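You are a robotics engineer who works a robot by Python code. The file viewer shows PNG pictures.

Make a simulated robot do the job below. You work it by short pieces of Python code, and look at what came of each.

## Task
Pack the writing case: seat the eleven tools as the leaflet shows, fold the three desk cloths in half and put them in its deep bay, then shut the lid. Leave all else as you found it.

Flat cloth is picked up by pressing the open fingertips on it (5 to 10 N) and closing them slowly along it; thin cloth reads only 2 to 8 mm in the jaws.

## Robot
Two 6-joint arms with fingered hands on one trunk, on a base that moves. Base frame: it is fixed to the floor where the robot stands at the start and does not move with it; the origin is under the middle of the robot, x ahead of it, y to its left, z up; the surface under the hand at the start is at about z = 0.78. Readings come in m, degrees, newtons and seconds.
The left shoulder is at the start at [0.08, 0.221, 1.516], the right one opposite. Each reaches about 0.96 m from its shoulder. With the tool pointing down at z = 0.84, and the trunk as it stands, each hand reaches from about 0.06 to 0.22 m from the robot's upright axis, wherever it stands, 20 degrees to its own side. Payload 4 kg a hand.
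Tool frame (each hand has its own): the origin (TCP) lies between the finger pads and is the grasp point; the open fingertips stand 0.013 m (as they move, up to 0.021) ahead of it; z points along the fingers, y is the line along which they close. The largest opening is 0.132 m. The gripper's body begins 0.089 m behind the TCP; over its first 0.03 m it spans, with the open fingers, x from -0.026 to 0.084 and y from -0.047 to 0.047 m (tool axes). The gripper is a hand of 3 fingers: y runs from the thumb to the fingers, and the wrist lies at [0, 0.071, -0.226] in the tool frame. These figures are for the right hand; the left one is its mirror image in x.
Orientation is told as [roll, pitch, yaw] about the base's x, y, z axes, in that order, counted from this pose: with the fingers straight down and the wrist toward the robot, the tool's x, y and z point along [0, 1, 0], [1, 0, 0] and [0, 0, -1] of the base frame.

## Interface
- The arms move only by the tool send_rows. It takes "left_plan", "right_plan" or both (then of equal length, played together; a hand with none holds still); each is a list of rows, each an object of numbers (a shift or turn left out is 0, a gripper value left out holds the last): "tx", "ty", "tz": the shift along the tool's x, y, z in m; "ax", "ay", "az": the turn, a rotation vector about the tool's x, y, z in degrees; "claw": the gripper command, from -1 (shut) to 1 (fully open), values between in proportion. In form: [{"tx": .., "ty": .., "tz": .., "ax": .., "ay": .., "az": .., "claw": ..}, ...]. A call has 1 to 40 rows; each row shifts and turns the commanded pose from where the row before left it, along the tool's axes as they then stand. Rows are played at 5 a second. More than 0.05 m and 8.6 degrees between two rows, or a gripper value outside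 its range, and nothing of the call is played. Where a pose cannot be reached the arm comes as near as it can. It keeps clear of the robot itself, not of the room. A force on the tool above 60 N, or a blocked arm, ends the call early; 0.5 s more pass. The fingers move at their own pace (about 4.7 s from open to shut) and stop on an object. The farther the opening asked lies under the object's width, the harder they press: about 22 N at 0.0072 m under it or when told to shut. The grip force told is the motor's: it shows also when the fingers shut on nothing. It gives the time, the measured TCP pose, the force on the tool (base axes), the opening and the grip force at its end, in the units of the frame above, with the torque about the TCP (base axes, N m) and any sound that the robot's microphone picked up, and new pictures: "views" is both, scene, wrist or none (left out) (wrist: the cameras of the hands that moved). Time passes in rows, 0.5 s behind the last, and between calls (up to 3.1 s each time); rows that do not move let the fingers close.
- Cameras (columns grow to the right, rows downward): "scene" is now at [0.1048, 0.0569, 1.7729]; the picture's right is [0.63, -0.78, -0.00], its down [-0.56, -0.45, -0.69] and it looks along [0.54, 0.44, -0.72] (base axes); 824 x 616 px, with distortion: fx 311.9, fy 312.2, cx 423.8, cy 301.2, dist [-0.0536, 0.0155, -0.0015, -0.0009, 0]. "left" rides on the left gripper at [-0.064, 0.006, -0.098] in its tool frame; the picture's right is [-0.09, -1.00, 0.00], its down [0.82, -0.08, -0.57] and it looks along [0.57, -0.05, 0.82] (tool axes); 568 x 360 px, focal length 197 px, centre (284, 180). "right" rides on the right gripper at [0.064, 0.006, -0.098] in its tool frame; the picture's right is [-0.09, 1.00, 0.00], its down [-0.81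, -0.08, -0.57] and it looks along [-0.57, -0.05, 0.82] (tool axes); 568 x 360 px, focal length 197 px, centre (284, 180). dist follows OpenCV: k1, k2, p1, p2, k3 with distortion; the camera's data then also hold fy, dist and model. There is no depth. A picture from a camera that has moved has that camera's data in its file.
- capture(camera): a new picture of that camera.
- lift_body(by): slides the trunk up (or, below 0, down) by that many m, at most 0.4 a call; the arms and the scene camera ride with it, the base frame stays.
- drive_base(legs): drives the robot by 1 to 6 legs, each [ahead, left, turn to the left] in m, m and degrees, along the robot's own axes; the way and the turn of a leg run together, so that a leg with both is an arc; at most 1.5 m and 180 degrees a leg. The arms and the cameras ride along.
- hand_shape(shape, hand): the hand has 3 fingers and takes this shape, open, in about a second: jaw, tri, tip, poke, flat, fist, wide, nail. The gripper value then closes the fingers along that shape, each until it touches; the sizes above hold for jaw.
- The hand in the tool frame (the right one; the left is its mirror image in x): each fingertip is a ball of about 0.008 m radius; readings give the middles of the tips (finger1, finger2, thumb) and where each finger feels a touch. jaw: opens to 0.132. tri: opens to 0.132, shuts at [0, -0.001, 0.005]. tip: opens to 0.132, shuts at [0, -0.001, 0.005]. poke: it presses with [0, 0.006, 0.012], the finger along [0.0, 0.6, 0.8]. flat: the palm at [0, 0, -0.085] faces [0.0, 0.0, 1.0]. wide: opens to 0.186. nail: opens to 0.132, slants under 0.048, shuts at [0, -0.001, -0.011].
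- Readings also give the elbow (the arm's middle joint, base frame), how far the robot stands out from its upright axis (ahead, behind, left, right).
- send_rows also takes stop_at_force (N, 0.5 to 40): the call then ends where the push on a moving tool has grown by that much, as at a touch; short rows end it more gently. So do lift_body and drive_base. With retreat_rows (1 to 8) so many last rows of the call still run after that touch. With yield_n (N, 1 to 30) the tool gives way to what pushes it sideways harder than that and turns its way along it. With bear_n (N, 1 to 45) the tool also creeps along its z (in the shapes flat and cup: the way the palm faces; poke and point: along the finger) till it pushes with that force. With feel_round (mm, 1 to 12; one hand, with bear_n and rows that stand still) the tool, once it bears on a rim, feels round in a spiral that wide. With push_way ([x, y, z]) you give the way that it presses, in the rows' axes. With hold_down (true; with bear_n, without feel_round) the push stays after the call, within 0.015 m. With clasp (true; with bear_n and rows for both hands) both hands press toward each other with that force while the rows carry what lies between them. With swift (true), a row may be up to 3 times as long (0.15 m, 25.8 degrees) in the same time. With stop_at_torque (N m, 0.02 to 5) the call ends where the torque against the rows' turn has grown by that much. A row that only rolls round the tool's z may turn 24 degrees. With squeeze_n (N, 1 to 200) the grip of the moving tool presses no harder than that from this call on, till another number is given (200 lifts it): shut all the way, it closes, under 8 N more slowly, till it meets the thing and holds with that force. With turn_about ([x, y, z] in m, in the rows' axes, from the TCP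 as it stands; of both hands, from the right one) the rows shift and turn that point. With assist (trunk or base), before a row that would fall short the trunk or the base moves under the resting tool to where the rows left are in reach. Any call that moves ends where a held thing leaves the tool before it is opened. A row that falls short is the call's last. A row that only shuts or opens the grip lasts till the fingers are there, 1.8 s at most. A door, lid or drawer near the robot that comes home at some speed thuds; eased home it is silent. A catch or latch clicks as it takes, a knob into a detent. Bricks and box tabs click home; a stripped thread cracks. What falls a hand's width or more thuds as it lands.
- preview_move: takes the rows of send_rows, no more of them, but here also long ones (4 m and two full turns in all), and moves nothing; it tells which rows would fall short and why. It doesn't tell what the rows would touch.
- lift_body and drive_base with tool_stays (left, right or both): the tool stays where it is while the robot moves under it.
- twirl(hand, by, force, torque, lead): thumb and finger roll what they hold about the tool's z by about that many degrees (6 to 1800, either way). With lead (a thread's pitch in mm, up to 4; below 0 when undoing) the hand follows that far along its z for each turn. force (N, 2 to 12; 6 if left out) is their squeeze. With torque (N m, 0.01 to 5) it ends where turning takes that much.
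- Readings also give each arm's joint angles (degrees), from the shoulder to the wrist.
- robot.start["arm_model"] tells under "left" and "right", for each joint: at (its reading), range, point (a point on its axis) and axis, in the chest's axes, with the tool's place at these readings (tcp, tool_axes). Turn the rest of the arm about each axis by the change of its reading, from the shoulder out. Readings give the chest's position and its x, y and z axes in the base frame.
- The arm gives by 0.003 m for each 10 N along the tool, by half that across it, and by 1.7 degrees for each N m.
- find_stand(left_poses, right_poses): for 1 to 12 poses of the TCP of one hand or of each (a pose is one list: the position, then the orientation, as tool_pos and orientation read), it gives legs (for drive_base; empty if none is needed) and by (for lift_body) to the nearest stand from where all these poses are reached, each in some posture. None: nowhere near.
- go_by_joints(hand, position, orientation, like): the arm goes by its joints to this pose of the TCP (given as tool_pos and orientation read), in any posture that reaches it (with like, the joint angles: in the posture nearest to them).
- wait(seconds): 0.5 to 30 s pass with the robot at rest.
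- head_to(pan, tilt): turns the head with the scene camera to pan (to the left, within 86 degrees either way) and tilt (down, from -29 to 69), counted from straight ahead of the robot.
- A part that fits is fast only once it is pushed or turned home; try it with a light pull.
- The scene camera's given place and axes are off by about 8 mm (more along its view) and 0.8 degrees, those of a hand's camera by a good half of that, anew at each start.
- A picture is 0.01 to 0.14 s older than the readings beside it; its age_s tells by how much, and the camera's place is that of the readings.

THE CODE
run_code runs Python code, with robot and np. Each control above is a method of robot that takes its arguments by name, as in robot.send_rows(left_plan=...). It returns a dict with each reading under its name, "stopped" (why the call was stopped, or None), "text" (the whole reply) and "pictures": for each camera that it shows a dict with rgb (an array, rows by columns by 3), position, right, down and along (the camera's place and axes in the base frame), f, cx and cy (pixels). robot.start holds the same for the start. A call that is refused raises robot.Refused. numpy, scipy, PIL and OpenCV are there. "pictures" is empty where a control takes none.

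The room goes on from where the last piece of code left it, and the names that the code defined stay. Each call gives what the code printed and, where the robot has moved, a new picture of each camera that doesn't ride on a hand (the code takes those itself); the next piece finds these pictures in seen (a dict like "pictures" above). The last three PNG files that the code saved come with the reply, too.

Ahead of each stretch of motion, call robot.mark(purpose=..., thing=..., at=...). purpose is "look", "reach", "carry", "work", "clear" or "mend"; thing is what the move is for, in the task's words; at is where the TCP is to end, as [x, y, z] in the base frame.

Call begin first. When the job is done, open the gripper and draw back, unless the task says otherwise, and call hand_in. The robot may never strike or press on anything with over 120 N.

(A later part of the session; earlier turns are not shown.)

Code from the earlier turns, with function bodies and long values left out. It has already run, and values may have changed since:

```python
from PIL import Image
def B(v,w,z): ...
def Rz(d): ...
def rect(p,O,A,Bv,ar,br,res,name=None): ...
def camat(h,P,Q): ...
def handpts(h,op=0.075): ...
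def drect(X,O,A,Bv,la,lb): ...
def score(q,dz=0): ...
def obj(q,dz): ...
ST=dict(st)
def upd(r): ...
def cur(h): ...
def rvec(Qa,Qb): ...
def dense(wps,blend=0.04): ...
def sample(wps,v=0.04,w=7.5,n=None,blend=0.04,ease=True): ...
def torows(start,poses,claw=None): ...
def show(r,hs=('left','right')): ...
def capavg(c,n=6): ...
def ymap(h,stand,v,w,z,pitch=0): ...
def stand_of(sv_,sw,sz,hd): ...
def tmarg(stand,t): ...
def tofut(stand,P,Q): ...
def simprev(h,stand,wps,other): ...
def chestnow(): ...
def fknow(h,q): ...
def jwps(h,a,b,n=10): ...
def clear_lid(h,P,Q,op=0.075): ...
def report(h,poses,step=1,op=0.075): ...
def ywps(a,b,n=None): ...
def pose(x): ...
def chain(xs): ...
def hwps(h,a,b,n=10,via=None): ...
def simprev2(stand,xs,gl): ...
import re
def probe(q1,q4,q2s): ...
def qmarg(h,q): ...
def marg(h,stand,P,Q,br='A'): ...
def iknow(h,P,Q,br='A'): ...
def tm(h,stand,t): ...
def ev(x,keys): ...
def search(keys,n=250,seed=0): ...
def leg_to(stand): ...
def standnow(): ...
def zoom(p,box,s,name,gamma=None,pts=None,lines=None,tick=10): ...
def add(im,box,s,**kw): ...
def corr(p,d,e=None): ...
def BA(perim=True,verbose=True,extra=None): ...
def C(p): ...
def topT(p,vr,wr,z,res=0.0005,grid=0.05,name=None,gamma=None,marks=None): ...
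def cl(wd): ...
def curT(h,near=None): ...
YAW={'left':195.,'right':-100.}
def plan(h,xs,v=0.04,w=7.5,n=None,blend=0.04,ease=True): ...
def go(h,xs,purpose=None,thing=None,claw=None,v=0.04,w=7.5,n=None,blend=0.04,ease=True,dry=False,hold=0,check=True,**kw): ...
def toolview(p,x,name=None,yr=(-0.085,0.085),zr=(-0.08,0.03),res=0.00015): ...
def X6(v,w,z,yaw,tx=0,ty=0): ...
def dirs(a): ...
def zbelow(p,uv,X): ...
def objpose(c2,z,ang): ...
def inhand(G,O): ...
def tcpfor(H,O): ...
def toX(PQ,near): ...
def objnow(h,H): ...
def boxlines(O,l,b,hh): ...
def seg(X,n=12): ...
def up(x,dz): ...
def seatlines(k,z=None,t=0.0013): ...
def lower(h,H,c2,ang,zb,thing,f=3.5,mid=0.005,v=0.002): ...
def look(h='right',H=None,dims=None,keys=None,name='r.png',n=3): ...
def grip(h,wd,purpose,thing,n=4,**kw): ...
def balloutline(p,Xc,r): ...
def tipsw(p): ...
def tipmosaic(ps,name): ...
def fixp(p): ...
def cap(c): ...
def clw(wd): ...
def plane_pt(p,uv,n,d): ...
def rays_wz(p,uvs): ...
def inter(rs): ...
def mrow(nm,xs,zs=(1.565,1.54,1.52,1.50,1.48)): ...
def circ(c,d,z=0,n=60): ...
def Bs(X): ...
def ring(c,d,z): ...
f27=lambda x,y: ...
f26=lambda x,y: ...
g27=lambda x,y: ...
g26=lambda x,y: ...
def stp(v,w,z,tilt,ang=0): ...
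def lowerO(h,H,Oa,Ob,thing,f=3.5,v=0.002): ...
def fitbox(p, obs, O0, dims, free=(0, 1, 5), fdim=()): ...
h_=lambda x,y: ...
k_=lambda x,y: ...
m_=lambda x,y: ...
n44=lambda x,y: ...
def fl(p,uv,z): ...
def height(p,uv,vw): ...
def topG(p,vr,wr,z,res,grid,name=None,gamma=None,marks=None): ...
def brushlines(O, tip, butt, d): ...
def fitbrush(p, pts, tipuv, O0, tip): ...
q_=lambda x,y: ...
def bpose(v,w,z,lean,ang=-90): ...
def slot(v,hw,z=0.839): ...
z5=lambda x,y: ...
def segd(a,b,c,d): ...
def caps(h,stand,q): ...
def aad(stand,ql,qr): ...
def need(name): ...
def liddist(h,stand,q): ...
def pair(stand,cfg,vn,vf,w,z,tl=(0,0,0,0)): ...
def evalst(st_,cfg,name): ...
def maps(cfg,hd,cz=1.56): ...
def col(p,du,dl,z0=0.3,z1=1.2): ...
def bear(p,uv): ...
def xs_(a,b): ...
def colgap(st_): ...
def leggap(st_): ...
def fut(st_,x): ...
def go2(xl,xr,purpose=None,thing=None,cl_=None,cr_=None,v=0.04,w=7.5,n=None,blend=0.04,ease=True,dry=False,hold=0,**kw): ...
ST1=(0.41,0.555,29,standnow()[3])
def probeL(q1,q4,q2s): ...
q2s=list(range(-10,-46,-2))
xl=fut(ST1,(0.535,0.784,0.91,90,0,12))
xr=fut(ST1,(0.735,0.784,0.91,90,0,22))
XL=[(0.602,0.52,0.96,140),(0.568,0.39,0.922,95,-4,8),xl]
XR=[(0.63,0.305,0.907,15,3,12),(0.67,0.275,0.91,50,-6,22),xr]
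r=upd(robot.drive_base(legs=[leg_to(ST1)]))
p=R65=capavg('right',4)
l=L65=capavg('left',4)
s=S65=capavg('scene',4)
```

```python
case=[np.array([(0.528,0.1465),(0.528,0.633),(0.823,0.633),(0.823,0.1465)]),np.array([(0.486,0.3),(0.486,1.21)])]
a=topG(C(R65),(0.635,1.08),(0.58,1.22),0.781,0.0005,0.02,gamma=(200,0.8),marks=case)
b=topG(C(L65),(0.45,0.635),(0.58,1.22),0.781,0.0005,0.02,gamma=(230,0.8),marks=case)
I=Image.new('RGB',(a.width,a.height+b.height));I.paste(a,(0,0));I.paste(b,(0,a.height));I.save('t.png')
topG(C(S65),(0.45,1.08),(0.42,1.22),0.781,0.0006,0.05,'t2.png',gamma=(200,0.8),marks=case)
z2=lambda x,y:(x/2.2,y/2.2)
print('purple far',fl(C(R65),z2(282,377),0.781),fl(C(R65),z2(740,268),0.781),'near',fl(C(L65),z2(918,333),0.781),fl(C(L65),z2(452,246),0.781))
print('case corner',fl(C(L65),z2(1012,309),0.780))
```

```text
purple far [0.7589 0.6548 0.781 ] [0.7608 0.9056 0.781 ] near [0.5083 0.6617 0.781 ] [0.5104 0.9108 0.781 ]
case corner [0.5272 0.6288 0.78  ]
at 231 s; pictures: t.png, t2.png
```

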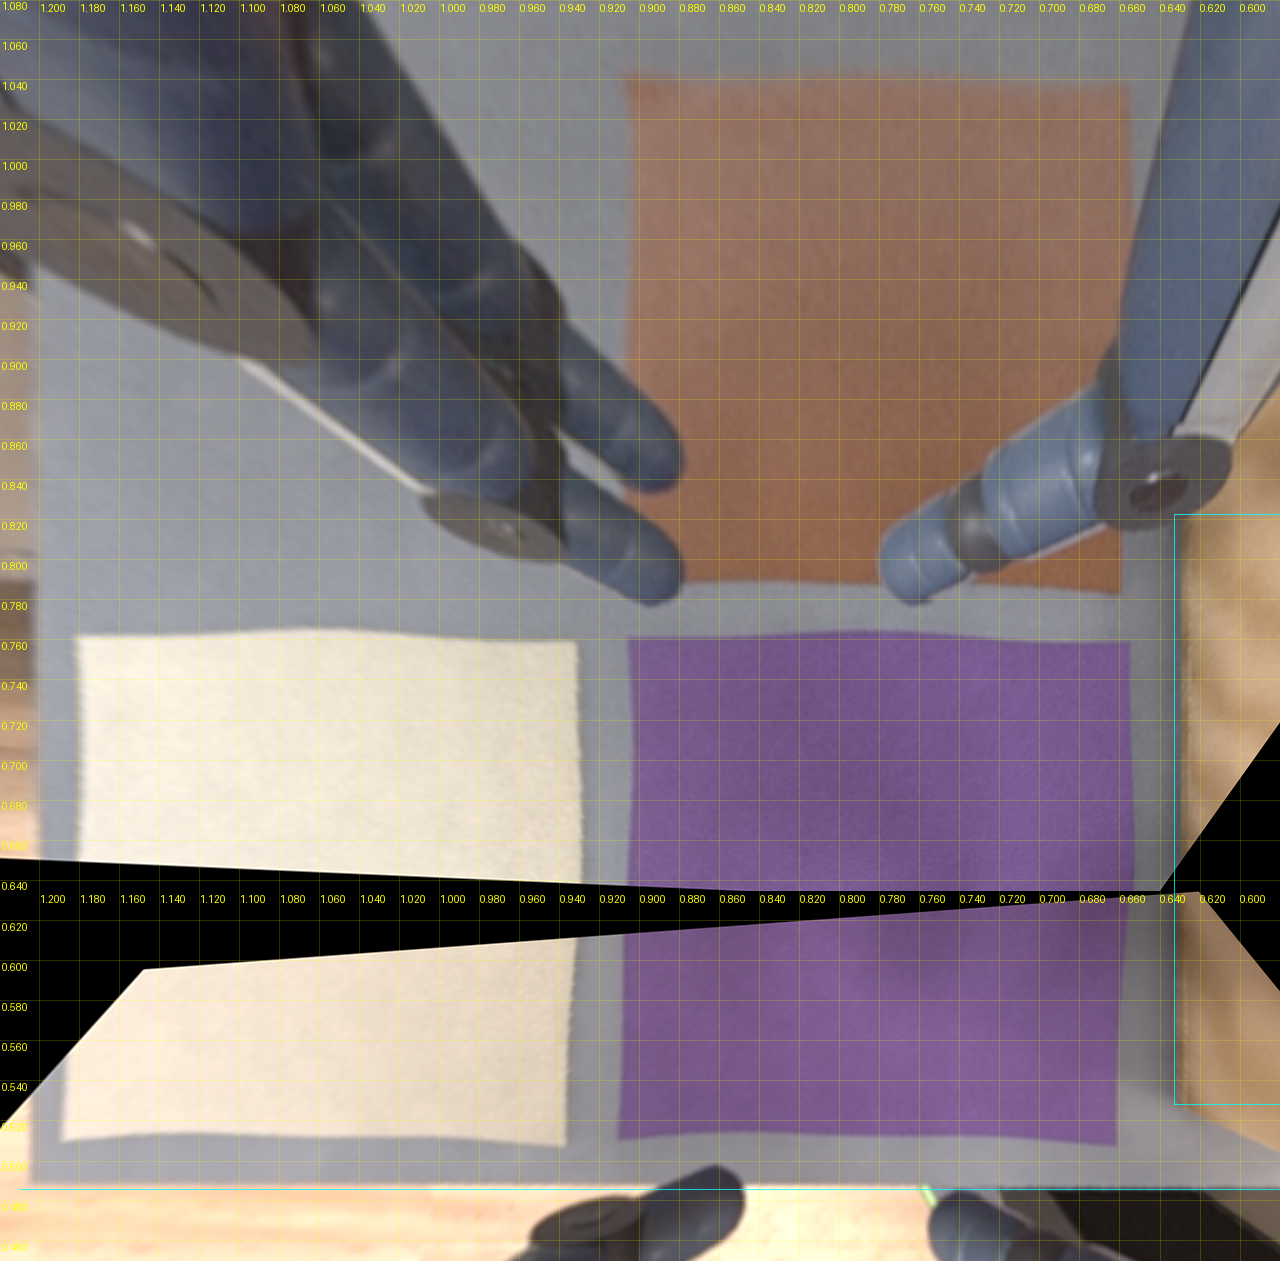

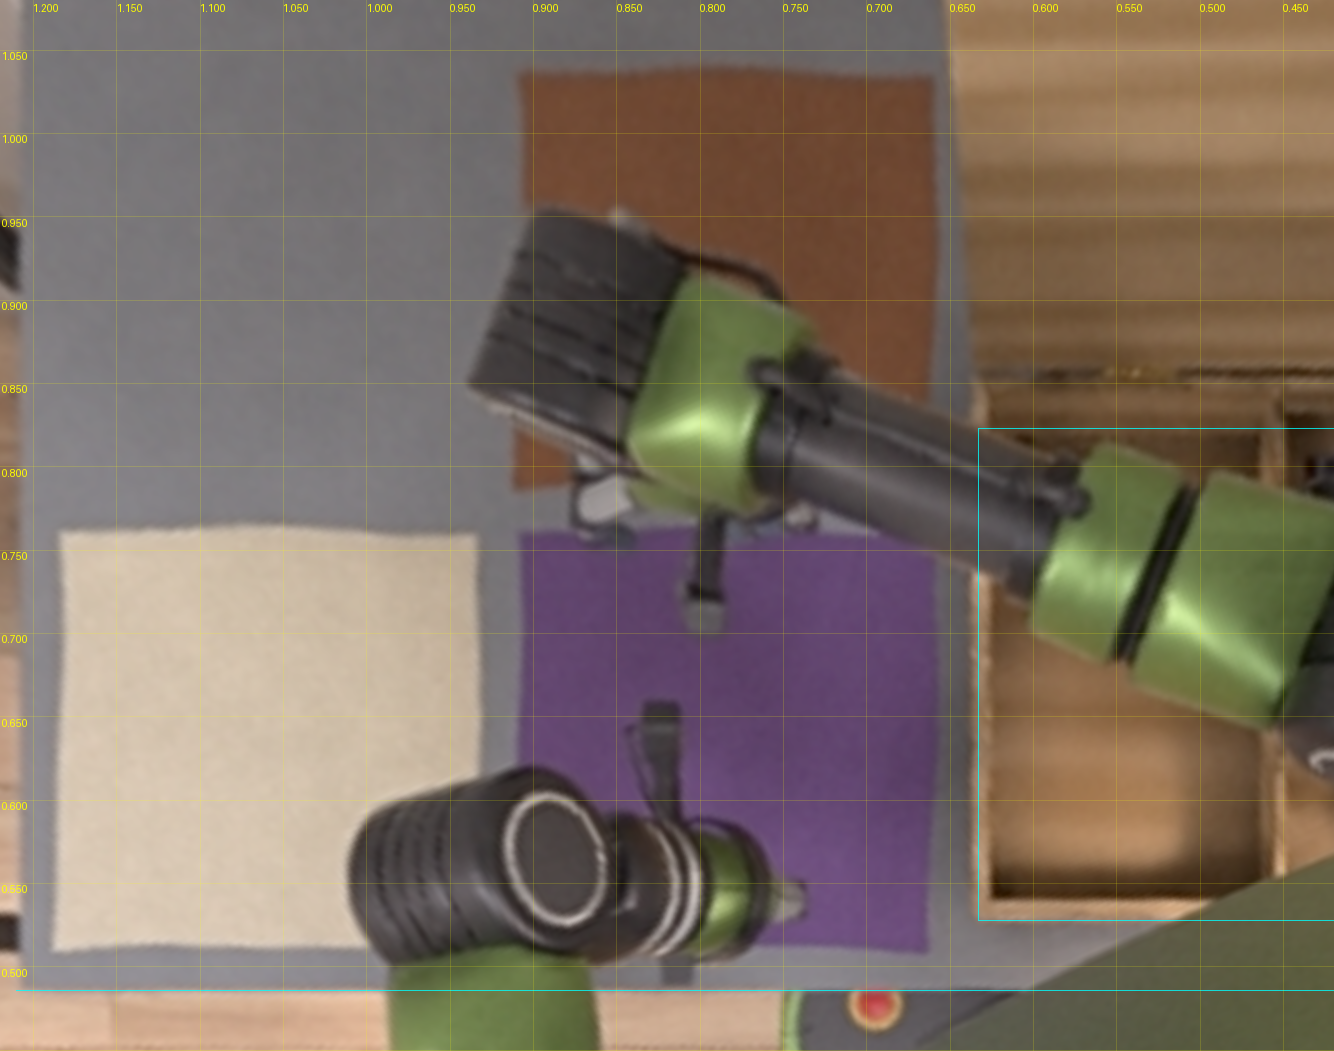

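```python
r=go2([(0.541,0.785,0.84,90,0,3),(0.5435,0.785,0.7985,90)],[(0.7335,0.781,0.84,90,0,8),(0.7335,0.780,0.7985,90)],'reach','purple desk cloth',v=0.022)
robot.mark(purpose='work',thing='purple desk cloth',at=[float(x) for x in B(0.7335,0.780,0.795)])
rows=[dict(claw=cl(0.04))]*5
r=upd(robot.send_rows(left_plan=rows,right_plan=rows,bear_n=7,squeeze_n=200));show(r)
p=R66=capavg('right',3);l=L66=capavg('left',3)
zoom(C(p),(0,0,568,360),2.2,'r.png',gamma=(220,0.8));zoom(C(l),(0,0,568,360),2.2,'l.png',gamma=(240,0.9))
```

```text
t=233.5 stopped=None
  left [0.5434 0.7847 0.7984] ori(tab) [-0.2 -0.2 90. ] F [0.3 0.2 0.3] w 0.0389 g 0.1 q [-8.1, -23.0, 0.0, 89.7, 36.9, -84.5, 59.2]
  right [0.7337 0.7794 0.7989] ori(tab) [ 0.   0.2 90. ] F [ 0.3 -0.8  0.7] w 0.0397 g 0.1 q [-42.3, 26.9, 0.0, 31.3, -11.9, -96.6, -15.8]
   > left joints allow a turn about the tool's z of: [260.0, -70.0]
   > right joints allow a turn about the tool's z of: [190.0, -150.0]
t=235.1 stopped=None
  left [0.5436 0.7843 0.7946] ori(tab) [-0.4 -0.2 90. ] F [1.2 0.  6.5] w 0.0409 g 0.0 q [-8.0, -22.6, 0.0, 88.6, 37.0, -83.9, 58.7]
  right [0.7341 0.7805 0.7946] ori(tab) [ 0.   0.2 90. ] F [-1.5 -2.5 11.4] w 0.0397 g 0.2 q [-42.2, 29.4, 0.0, 25.8, -11.9, -93.7, -15.2]
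   > left_mean force: [0.25, 0.26, 4.67]
   > right_mean force: [0.23, -1.38, 5.66]
   > left joints allow a turn about the tool's z of: [250.0, -70.0]
   > right joints allow a turn about the tool's z of: [190.0, -150.0]
at 235 s; pictures: scene, r.png, l.png
```

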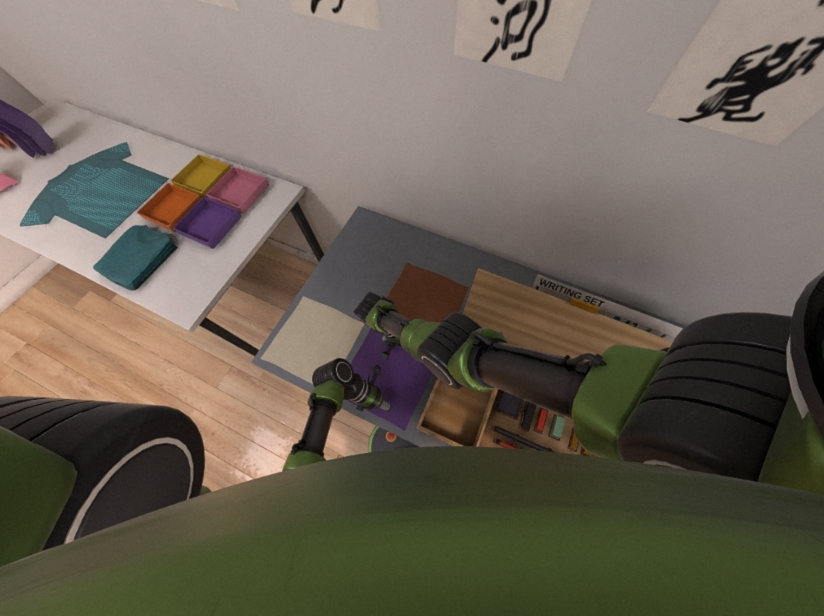

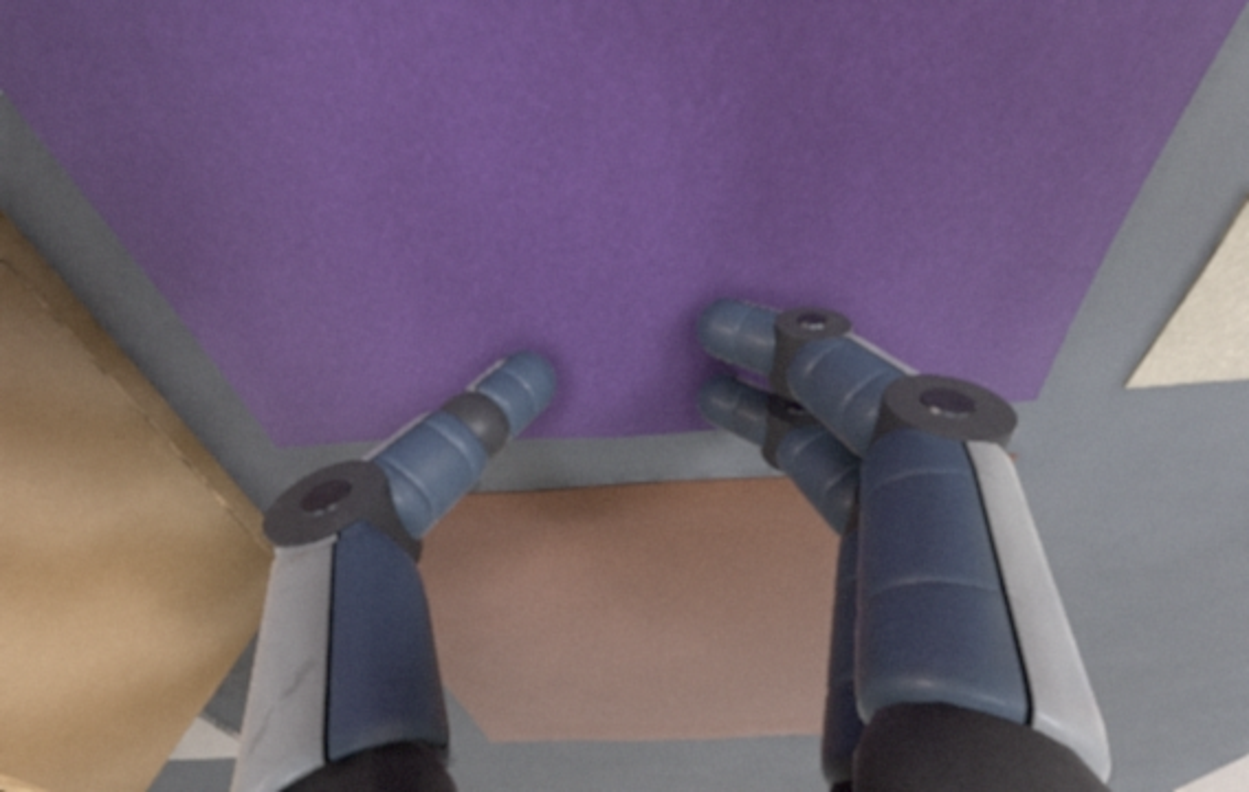

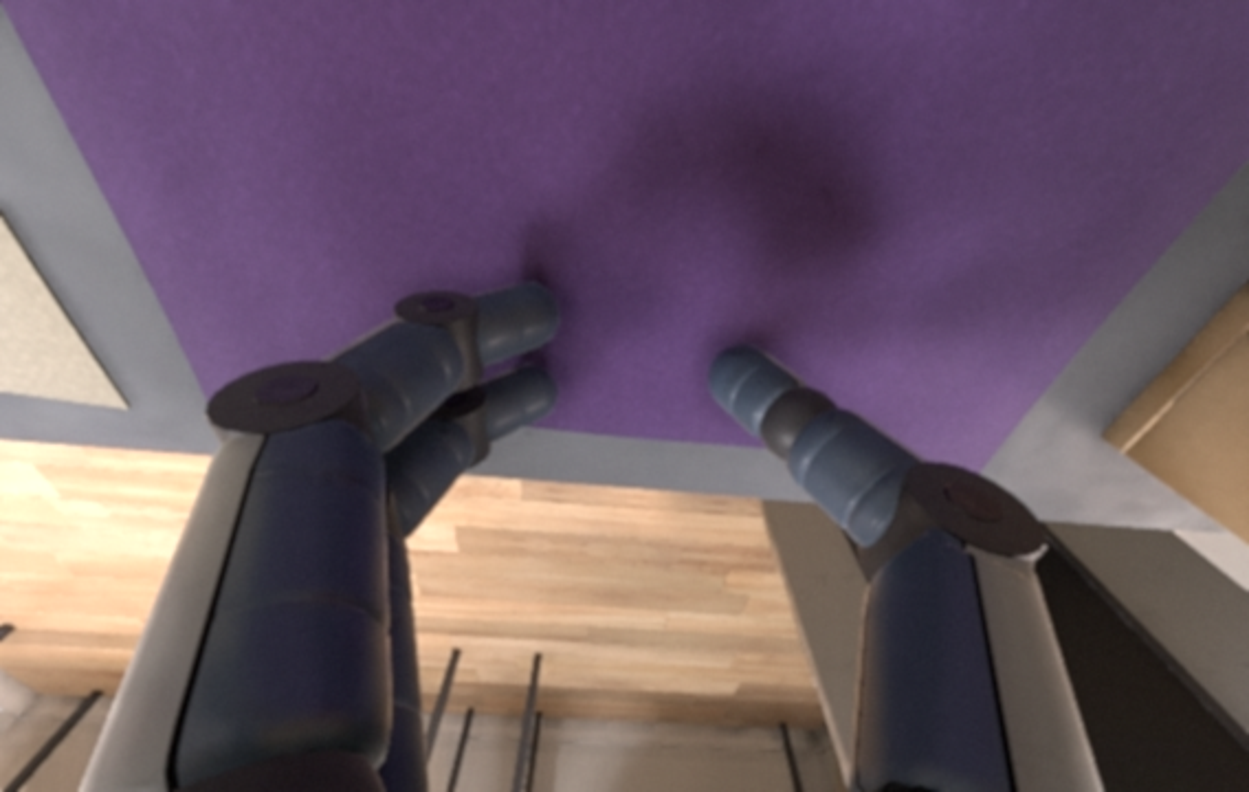

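```python
import inspect
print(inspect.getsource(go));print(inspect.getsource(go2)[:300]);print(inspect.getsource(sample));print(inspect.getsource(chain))
ps=capavg('scene',3);pl_=capavg('left',2);pr_=capavg('right',2)
Image.fromarray(ps['rgb']).resize((1236,924),Image.BICUBIC).save('a.png')
Image.fromarray(np.vstack([pl_['rgb'],pr_['rgb']])).resize((852,1080),Image.BICUBIC).save('b.png')
```

```text
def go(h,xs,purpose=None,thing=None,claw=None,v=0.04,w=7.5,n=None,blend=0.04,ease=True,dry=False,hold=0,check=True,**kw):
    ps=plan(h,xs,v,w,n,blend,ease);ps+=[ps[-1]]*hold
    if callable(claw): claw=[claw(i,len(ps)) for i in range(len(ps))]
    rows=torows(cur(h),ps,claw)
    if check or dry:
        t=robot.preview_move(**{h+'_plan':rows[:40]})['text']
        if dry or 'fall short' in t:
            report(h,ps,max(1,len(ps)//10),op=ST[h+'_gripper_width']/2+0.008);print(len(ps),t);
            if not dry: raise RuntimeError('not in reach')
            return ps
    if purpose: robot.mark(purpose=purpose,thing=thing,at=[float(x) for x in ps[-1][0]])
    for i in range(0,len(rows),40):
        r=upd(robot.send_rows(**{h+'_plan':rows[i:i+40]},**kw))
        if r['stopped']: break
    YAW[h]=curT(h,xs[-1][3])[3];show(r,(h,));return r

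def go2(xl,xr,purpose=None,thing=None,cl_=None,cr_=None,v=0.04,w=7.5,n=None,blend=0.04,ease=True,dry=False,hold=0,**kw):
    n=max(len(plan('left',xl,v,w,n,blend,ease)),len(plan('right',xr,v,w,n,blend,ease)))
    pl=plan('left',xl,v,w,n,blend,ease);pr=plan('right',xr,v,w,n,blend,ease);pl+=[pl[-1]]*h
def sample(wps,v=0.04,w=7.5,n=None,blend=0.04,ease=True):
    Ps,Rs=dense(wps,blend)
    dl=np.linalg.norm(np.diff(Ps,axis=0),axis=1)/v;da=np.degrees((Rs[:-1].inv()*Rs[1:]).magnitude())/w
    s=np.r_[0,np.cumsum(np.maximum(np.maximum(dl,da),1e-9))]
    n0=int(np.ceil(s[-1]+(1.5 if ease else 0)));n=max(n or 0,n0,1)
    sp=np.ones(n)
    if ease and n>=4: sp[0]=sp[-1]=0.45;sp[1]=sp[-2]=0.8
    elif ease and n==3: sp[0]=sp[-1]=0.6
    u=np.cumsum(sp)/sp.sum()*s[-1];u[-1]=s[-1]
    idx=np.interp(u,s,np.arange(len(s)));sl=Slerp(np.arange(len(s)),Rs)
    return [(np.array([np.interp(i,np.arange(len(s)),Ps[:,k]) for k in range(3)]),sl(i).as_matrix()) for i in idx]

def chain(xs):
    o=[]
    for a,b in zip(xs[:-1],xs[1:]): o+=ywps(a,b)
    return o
at 235 s; pictures: a.png, b.png
```

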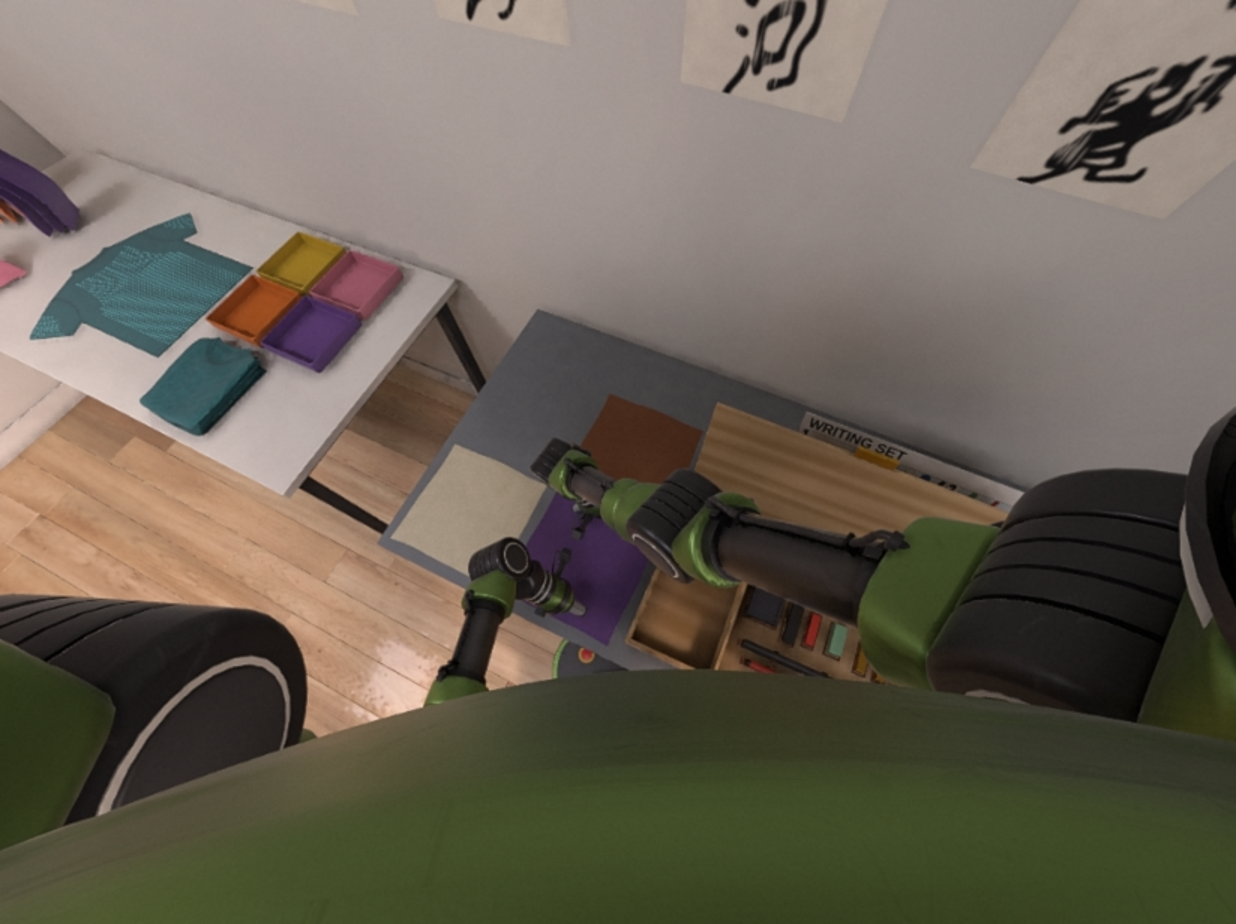

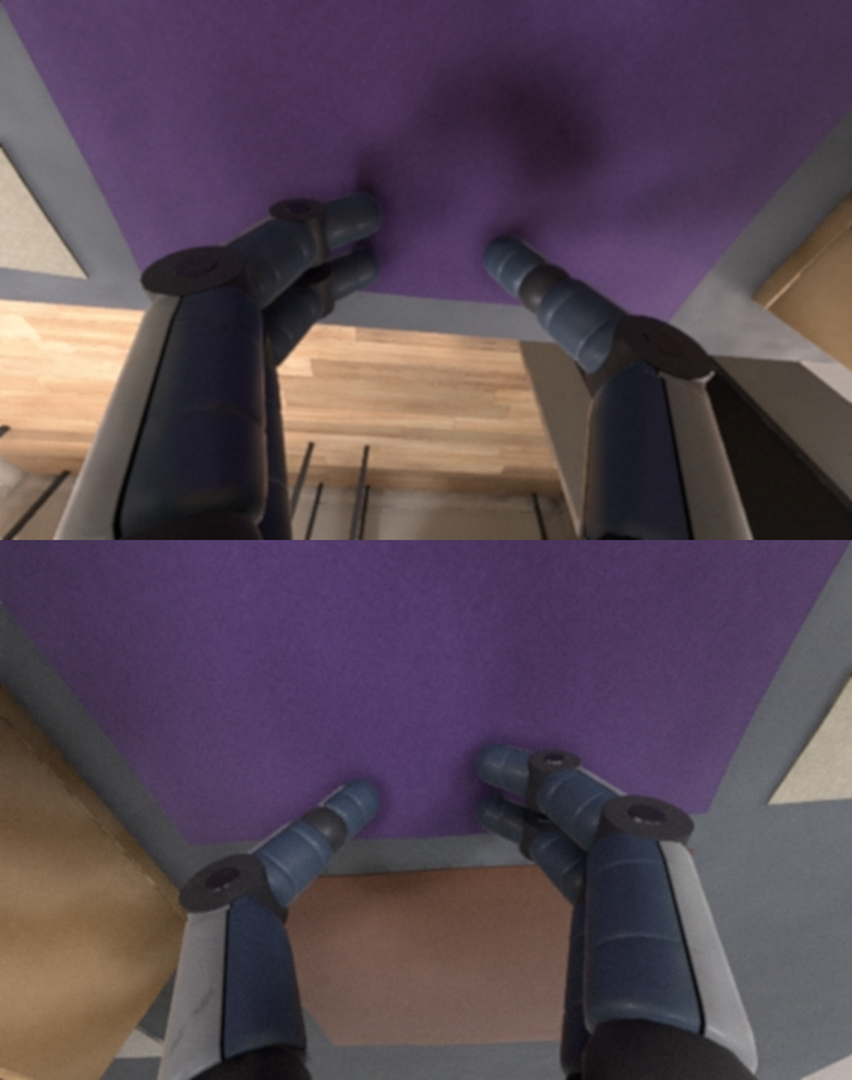

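```python
ws=list(np.arange(0.036,0.003,-0.004))
rows=[dict(claw=cl(x)) for x in ws]+[dict(claw=-1.)]*3
robot.mark(purpose='work',thing='purple desk cloth',at=[float(x) for x in cur('right')[0]])
r=upd(robot.send_rows(left_plan=rows,right_plan=rows,bear_n=7));show(r)
print(r['left_fingertips'],r['right_fingertips'])
def both(name='b.png',n=2):
    a=capavg('left',n);b=capavg('right',n)
    Image.fromarray(np.vstack([a['rgb'],b['rgb']])).resize((852,1080),Image.BICUBIC).save(name);return a,b
pl_,pr_=both()
```

```text
t=236.2 stopped=stopped in row 2 (right hand): the held thing left the tool; the commanded pose is now the measured one
  left [0.5435 0.7849 0.7951] ori(tab) [-0.2 -0.3 89.9] F [ 0.5 -0.8  1.7] w 0.0304 g 0.2 q [-7.9, -22.7, 0.0, 88.8, 36.8, -84.2, 58.7]
  right [0.7341 0.7805 0.7946] ori(tab) [ 0.   0.2 90. ] F [-0.2 -2.   2.3] w 0.0319 g 0.0 q [-42.3, 29.3, 0.0, 26.0, -11.9, -93.8, -15.2]
   > left_mean force: [-1.18, 3.51, 6.0]
   > right_mean force: [-0.81, 1.06, 2.3]
   > left joints allow a turn about the tool's z of: [260.0, -70.0]
   > right joints allow a turn about the tool's z of: [190.0, -150.0]
   > stopped in row 2 (right hand): the held thing left the tool; the commanded pose is now the measured one
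[[-0.0125, 0.0228, 0.0055], [0.0118, 0.0221, 0.0045], [-0.0005, -0.0233, 0.0033]] [[0.0123, 0.0212, 0.0056], [-0.0126, 0.0229, 0.0054], [0.0, -0.0239, 0.0031]]
at 236 s; pictures: scene, b.png
```

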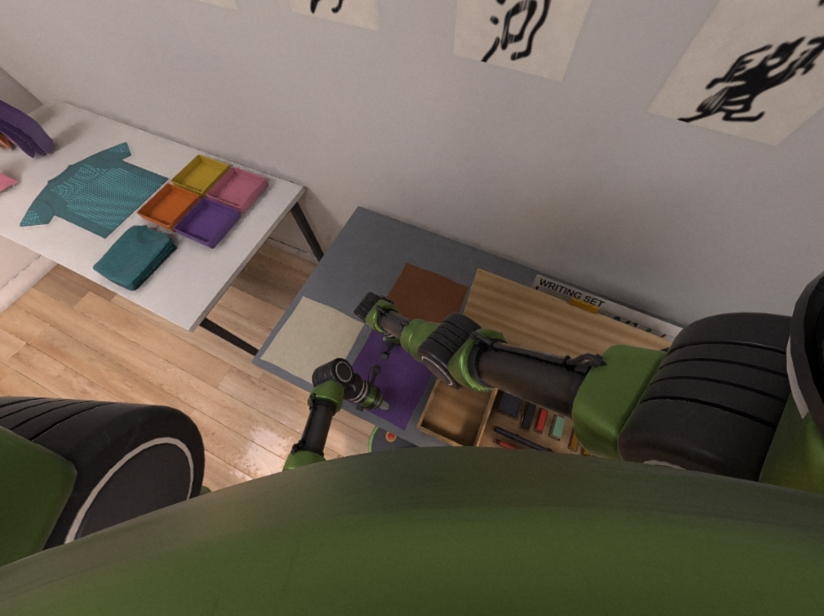

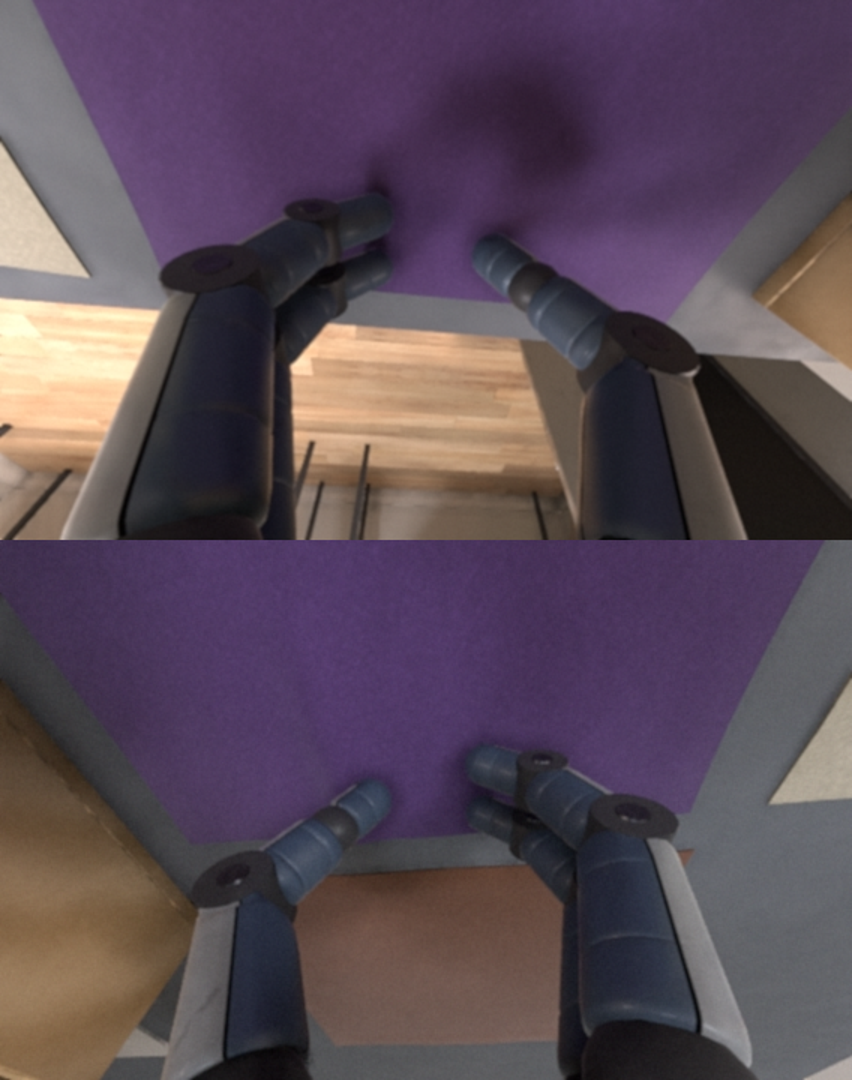

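```python
a=topG(C(pr_),(0.62,0.80),(0.62,0.95),0.782,0.0004,0.02)
b=topG(C(pl_),(0.48,0.66),(0.62,0.95),0.782,0.0004,0.02)
I=Image.new('RGB',(a.width,a.height+b.height));I.paste(a,(0,0));I.paste(b,(0,a.height));I.save('a.png')
print(ST['text'])
```

```text
clock: 236.2
left_tool_pos: [0.1985, 0.9338, 0.7951]
left_orientation: [-0.2, -0.3, 112.6]
left_wrist_force: [0.8, -0.5, 1.7]
left_mean force: [-1.18, 3.51, 6.0]
left_wrist_torque: [-0.06, 0.03, -0.01]
left_gripper_width: 0.0304
left_grasp_force: 0.2
left_shape: jaw
left_fingertips: [[-0.0125, 0.0228, 0.0055], [0.0118, 0.0221, 0.0045], [-0.0005, -0.0233, 0.0033]]
left_joint angles: [-7.9, -22.7, 0.0, 88.8, 36.8, -84.2, 58.7]
left_elbow: [-0.044, 0.791, 1.194]
right_tool_pos: [0.376, 1.0033, 0.7946]
right_orientation: [0.0, 0.2, 112.7]
right_wrist_force: [0.6, -1.9, 2.3]
right_mean force: [-0.81, 1.06, 2.3]
right_wrist_torque: [0.08, -0.02, 0.02]
right_gripper_width: 0.0319
right_grasp_force: 0.0
right_shape: jaw
right_fingertips: [[0.0123, 0.0212, 0.0056], [-0.0126, 0.0229, 0.0054], [0.0, -0.0239, 0.0031]]
right_joint angles: [-42.3, 29.3, 0.0, 26.0, -11.9, -93.8, -15.2]
right_elbow: [0.367, 0.81, 1.247]
left joints allow a turn about the tool's z of: [260.0, -70.0]
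right joints allow a turn about the tool's z of: [190.0, -150.0]
trunk travel left (down, up): [-0.807, 0.033]
robot x, y, heading: [0.16, 0.6676, 51.7]
stands out: [0.5, 0.29, 0.3, 0.32]
chest position: [0.1601, 0.6685, 1.5549]
chest axes: [[0.6178, 0.7863, -0.0008], [-0.7863, 0.6178, -0.0001], [0.0004, 0.0007, 1.0]]
head pan, tilt: [-4.9, 64.0]
stopped in row 2 (right hand): the held thing left the tool; the commanded pose is now the measured one
at 236 s; pictures: a.png
```

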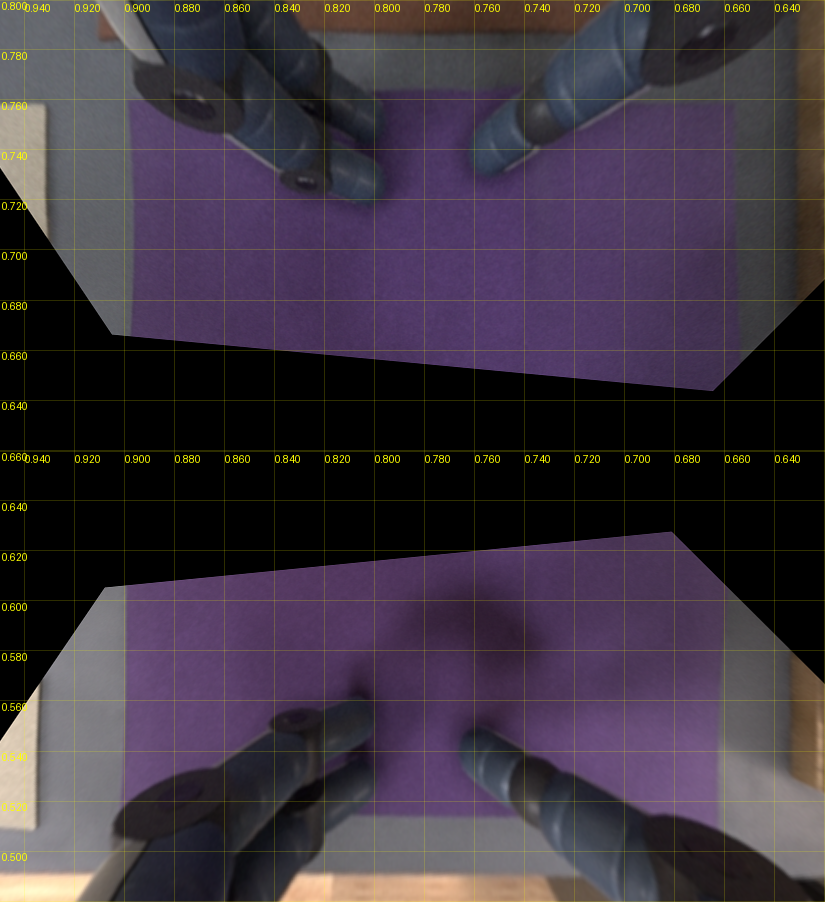

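```python
ws=[0.031]+list(np.arange(0.027,0.002,-0.004))
rows=[dict(claw=cl(x)) for x in ws]+[dict(claw=-1.)]*3
robot.mark(purpose='work',thing='purple desk cloth',at=[float(x) for x in cur('right')[0]])
r=upd(robot.send_rows(left_plan=rows,right_plan=rows,bear_n=7));show(r)
print(r['left_fingertips'],r['right_fingertips'])
pl_,pr_=both()
def tops(pl_,pr_,wr=(0.62,0.95),name='a.png',z=0.782):
    a=topG(C(pr_),(0.62,0.80),wr,z,0.0004,0.02)
    b=topG(C(pl_),(0.48,0.66),wr,z,0.0004,0.02)
    I=Image.new('RGB',(a.width,a.height+b.height));I.paste(a,(0,0));I.paste(b,(0,a.height));I.save(name)
tops(pl_,pr_)
```

```text
t=239.1 stopped=stopped in row 7 (left hand): the held thing left the tool; the commanded pose is now the measured one
  left [0.5438 0.7868 0.7917] ori(tab) [-0.2 -0.5 90. ] F [-0.4  2.   3.7] w 0.0064 g 14.2 q [-7.8, -22.4, 0.0, 88.1, 36.6, -83.7, 58.5]
  right [0.7341 0.7823 0.7929] ori(tab) [ 0.1  0.1 90. ] F [-0.6 -0.1  2.1] w 0.0087 g 17.3 q [-42.3, 30.4, 0.0, 23.5, -11.8, -92.5, -14.9]
   > left_mean force: [-0.78, 0.64, 4.19]
   > right_mean force: [0.05, -1.14, 5.16]
   > left joints allow a turn about the tool's z of: [260.0, -70.0]
   > right joints allow a turn about the tool's z of: [190.0, -150.0]
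   > stopped in row 7 (left hand): the held thing left the tool; the commanded pose is now the measured one
[[-0.0118, 0.0055, 0.0014], [0.0112, 0.005, 0.0026], [0.0001, -0.0044, 0.0002]] [[0.0114, 0.0071, 0.0032], [-0.0127, 0.0063, 0.0017], [-0.0004, -0.0028, -0.0018]]
at 239 s; pictures: scene, b.png, a.png
```

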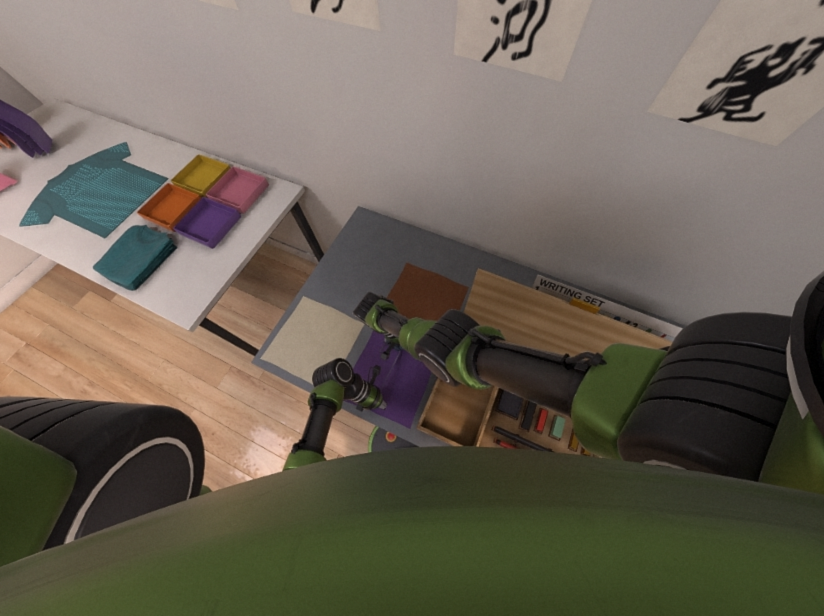

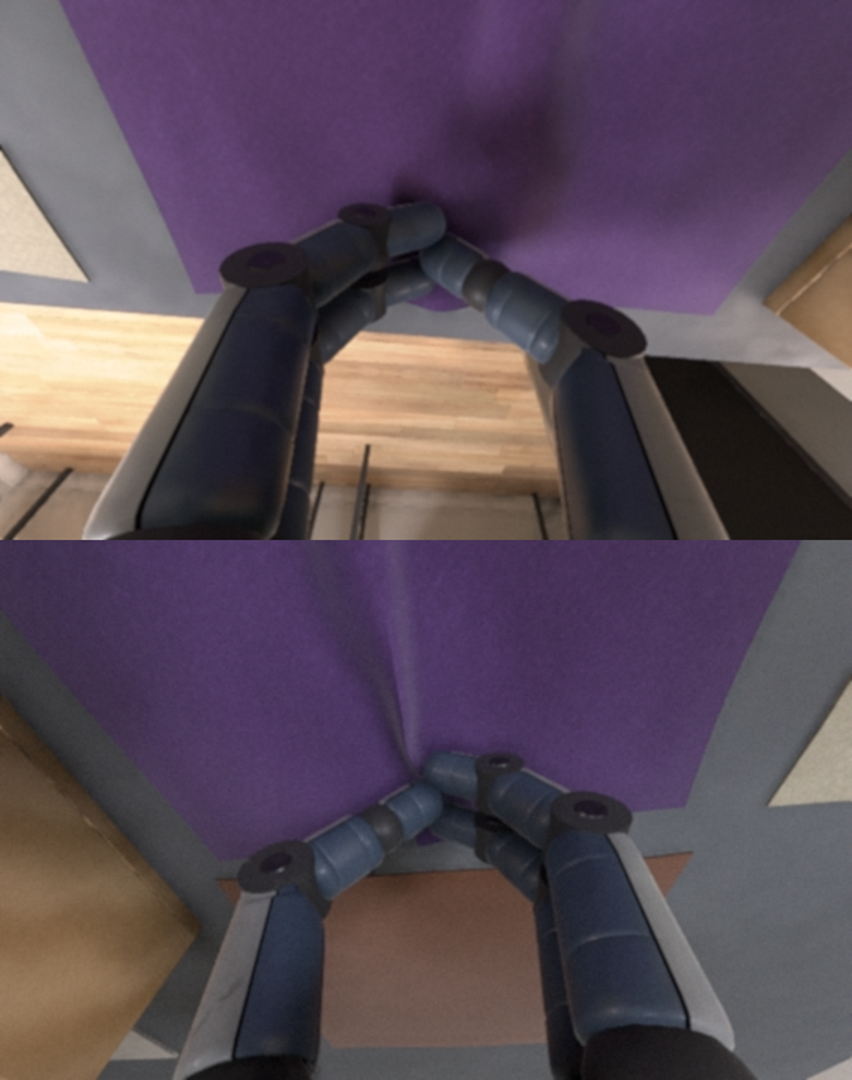

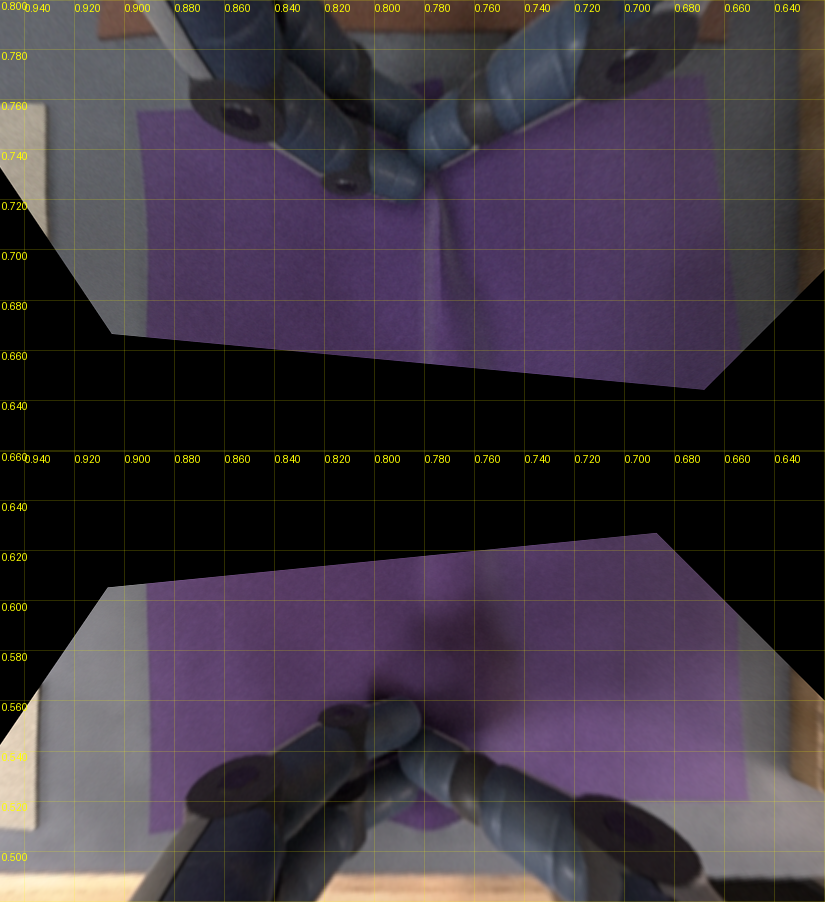

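```python
pl_=capavg('left',8);pr_=capavg('right',8)
a=zoom(pl_,(200,70,390,230),5,None,gamma=(140,0.7));b=zoom(pr_,(200,70,390,230),5,None,gamma=(140,0.7))
a.save('a.png');b.save('b.png');print(ST['text'])
```

```text
clock: 239.1
left_tool_pos: [0.198, 0.9357, 0.7917]
left_orientation: [-0.2, -0.5, 112.7]
left_wrist_force: [-1.1, 1.7, 3.7]
left_mean force: [-0.78, 0.64, 4.19]
left_wrist_torque: [0.1, 0.02, -0.01]
left_gripper_width: 0.0064
left_grasp_force: 14.2
left_shape: jaw
left_fingertips: [[-0.0118, 0.0055, 0.0014], [0.0112, 0.005, 0.0026], [0.0001, -0.0044, 0.0002]]
left_joint angles: [-7.8, -22.4, 0.0, 88.1, 36.6, -83.7, 58.5]
left_elbow: [-0.042, 0.792, 1.194]
right_tool_pos: [0.3753, 1.005, 0.7929]
right_orientation: [0.1, 0.1, 112.7]
right_wrist_force: [-0.5, -0.3, 2.1]
right_mean force: [0.05, -1.14, 5.16]
right_wrist_torque: [0.12, 0.04, 0.0]
right_gripper_width: 0.0087
right_grasp_force: 17.3
right_shape: jaw
right_fingertips: [[0.0114, 0.0071, 0.0032], [-0.0127, 0.0063, 0.0017], [-0.0004, -0.0028, -0.0018]]
right_joint angles: [-42.3, 30.4, 0.0, 23.5, -11.8, -92.5, -14.9]
right_elbow: [0.366, 0.816, 1.251]
left joints allow a turn about the tool's z of: [260.0, -70.0]
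right joints allow a turn about the tool's z of: [190.0, -150.0]
trunk travel left (down, up): [-0.808, 0.032]
robot x, y, heading: [0.1599, 0.6677, 51.8]
stands out: [0.5, 0.29, 0.3, 0.32]
chest position: [0.1598, 0.6694, 1.5549]
chest axes: [[0.6177, 0.7864, -0.0011], [-0.7864, 0.6177, -0.0006], [0.0002, 0.0012, 1.0]]
head pan, tilt: [-4.9, 64.0]
stopped in row 7 (left hand): the held thing left the tool; the commanded pose is now the measured one
at 239 s; pictures: a.png, b.png
```

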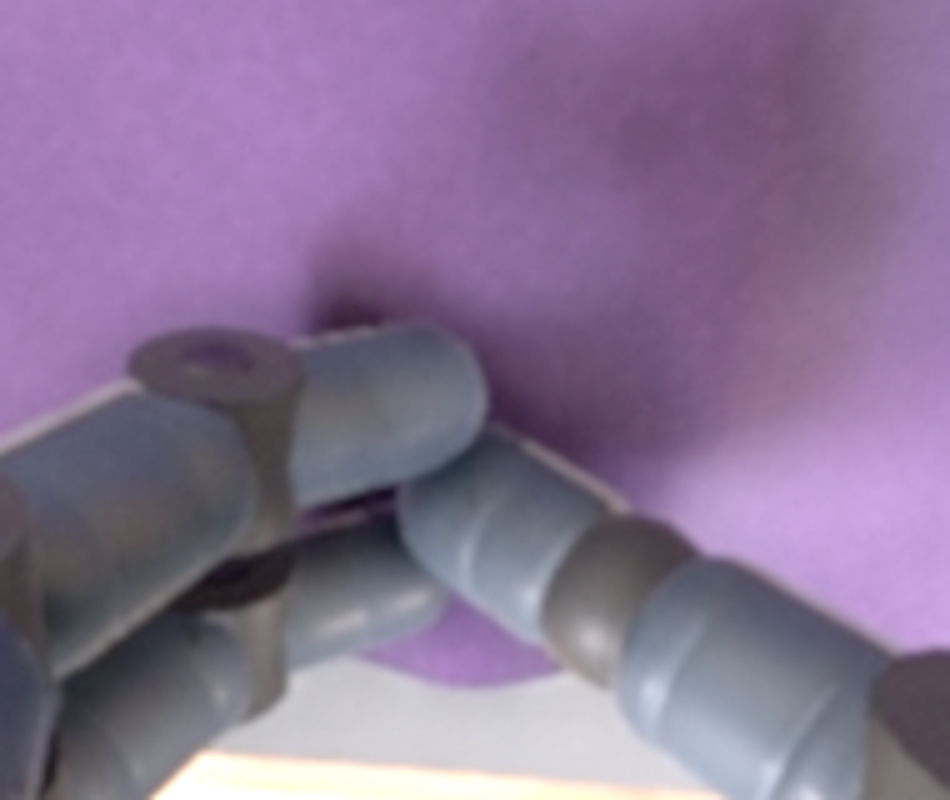

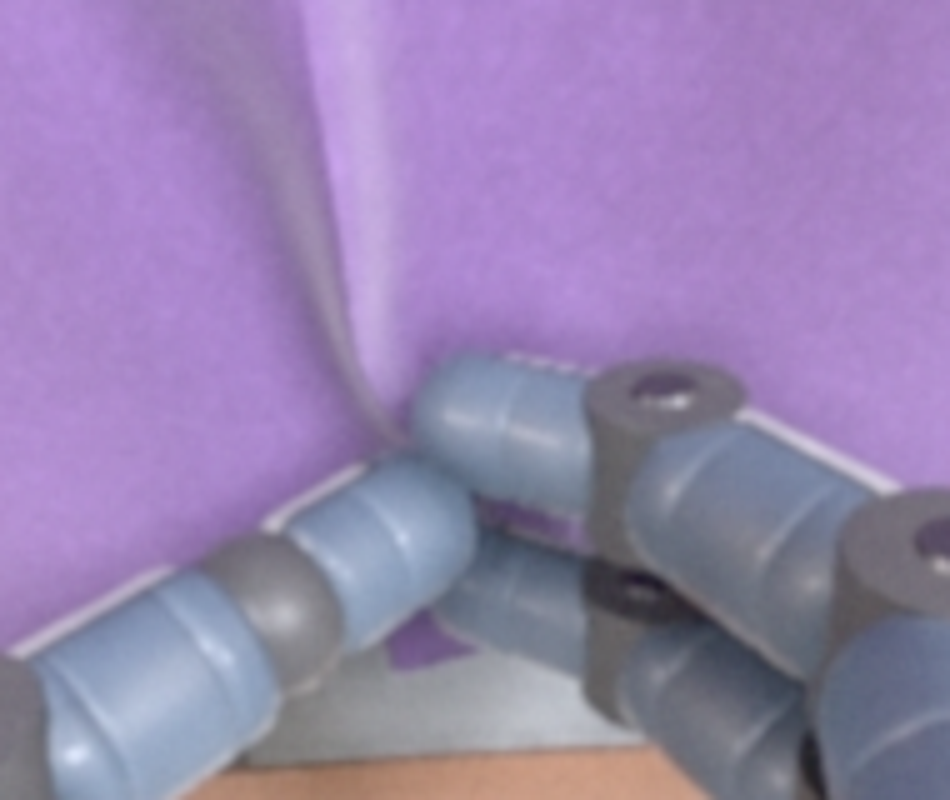

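```python
xl=curT('left',90);xr=curT('right',90)
r=go2([X6(0.5436,0.785,0.808,90)],[X6(0.7341,0.7815,0.809,90)],'carry','purple desk cloth',n=2,v=0.012,ease=False)
print(r['left_fingertips'],r['right_fingertips'])
pl_,pr_=both();tops(pl_,pr_)
```

```text
t=240.2 stopped=stopped in row 2 (right hand): the held thing left the tool; the commanded pose is now the measured one
  left [0.544  0.7851 0.8072] ori(tab) [ 0.3 -0.1 90. ] F [-0.  -0.6 -0.2] w 0.0064 g 0.0 q [-8.2, -23.3, 0.0, 91.5, 36.7, -86.1, 60.6]
  right [0.7343 0.7811 0.8078] ori(tab) [ 0.   0.2 90. ] F [-0.1 -0.2 -0.5] w 0.0055 g 0.1 q [-42.3, 25.3, 0.0, 35.8, -12.0, -99.5, -16.5]
   > left joints allow a turn about the tool's z of: [260.0, -70.0]
   > right joints allow a turn about the tool's z of: [190.0, -150.0]
   > stopped in row 2 (right hand): the held thing left the tool; the commanded pose is now the measured one
[[-0.0125, 0.0124, 0.0057], [0.0118, 0.0111, 0.0063], [-0.0006, -0.0125, 0.0041]] [[0.0123, 0.0111, 0.0046], [-0.0115, 0.0112, 0.0052], [0.0003, -0.012, 0.0043]]
at 240 s; pictures: scene, b.png, a.png
```

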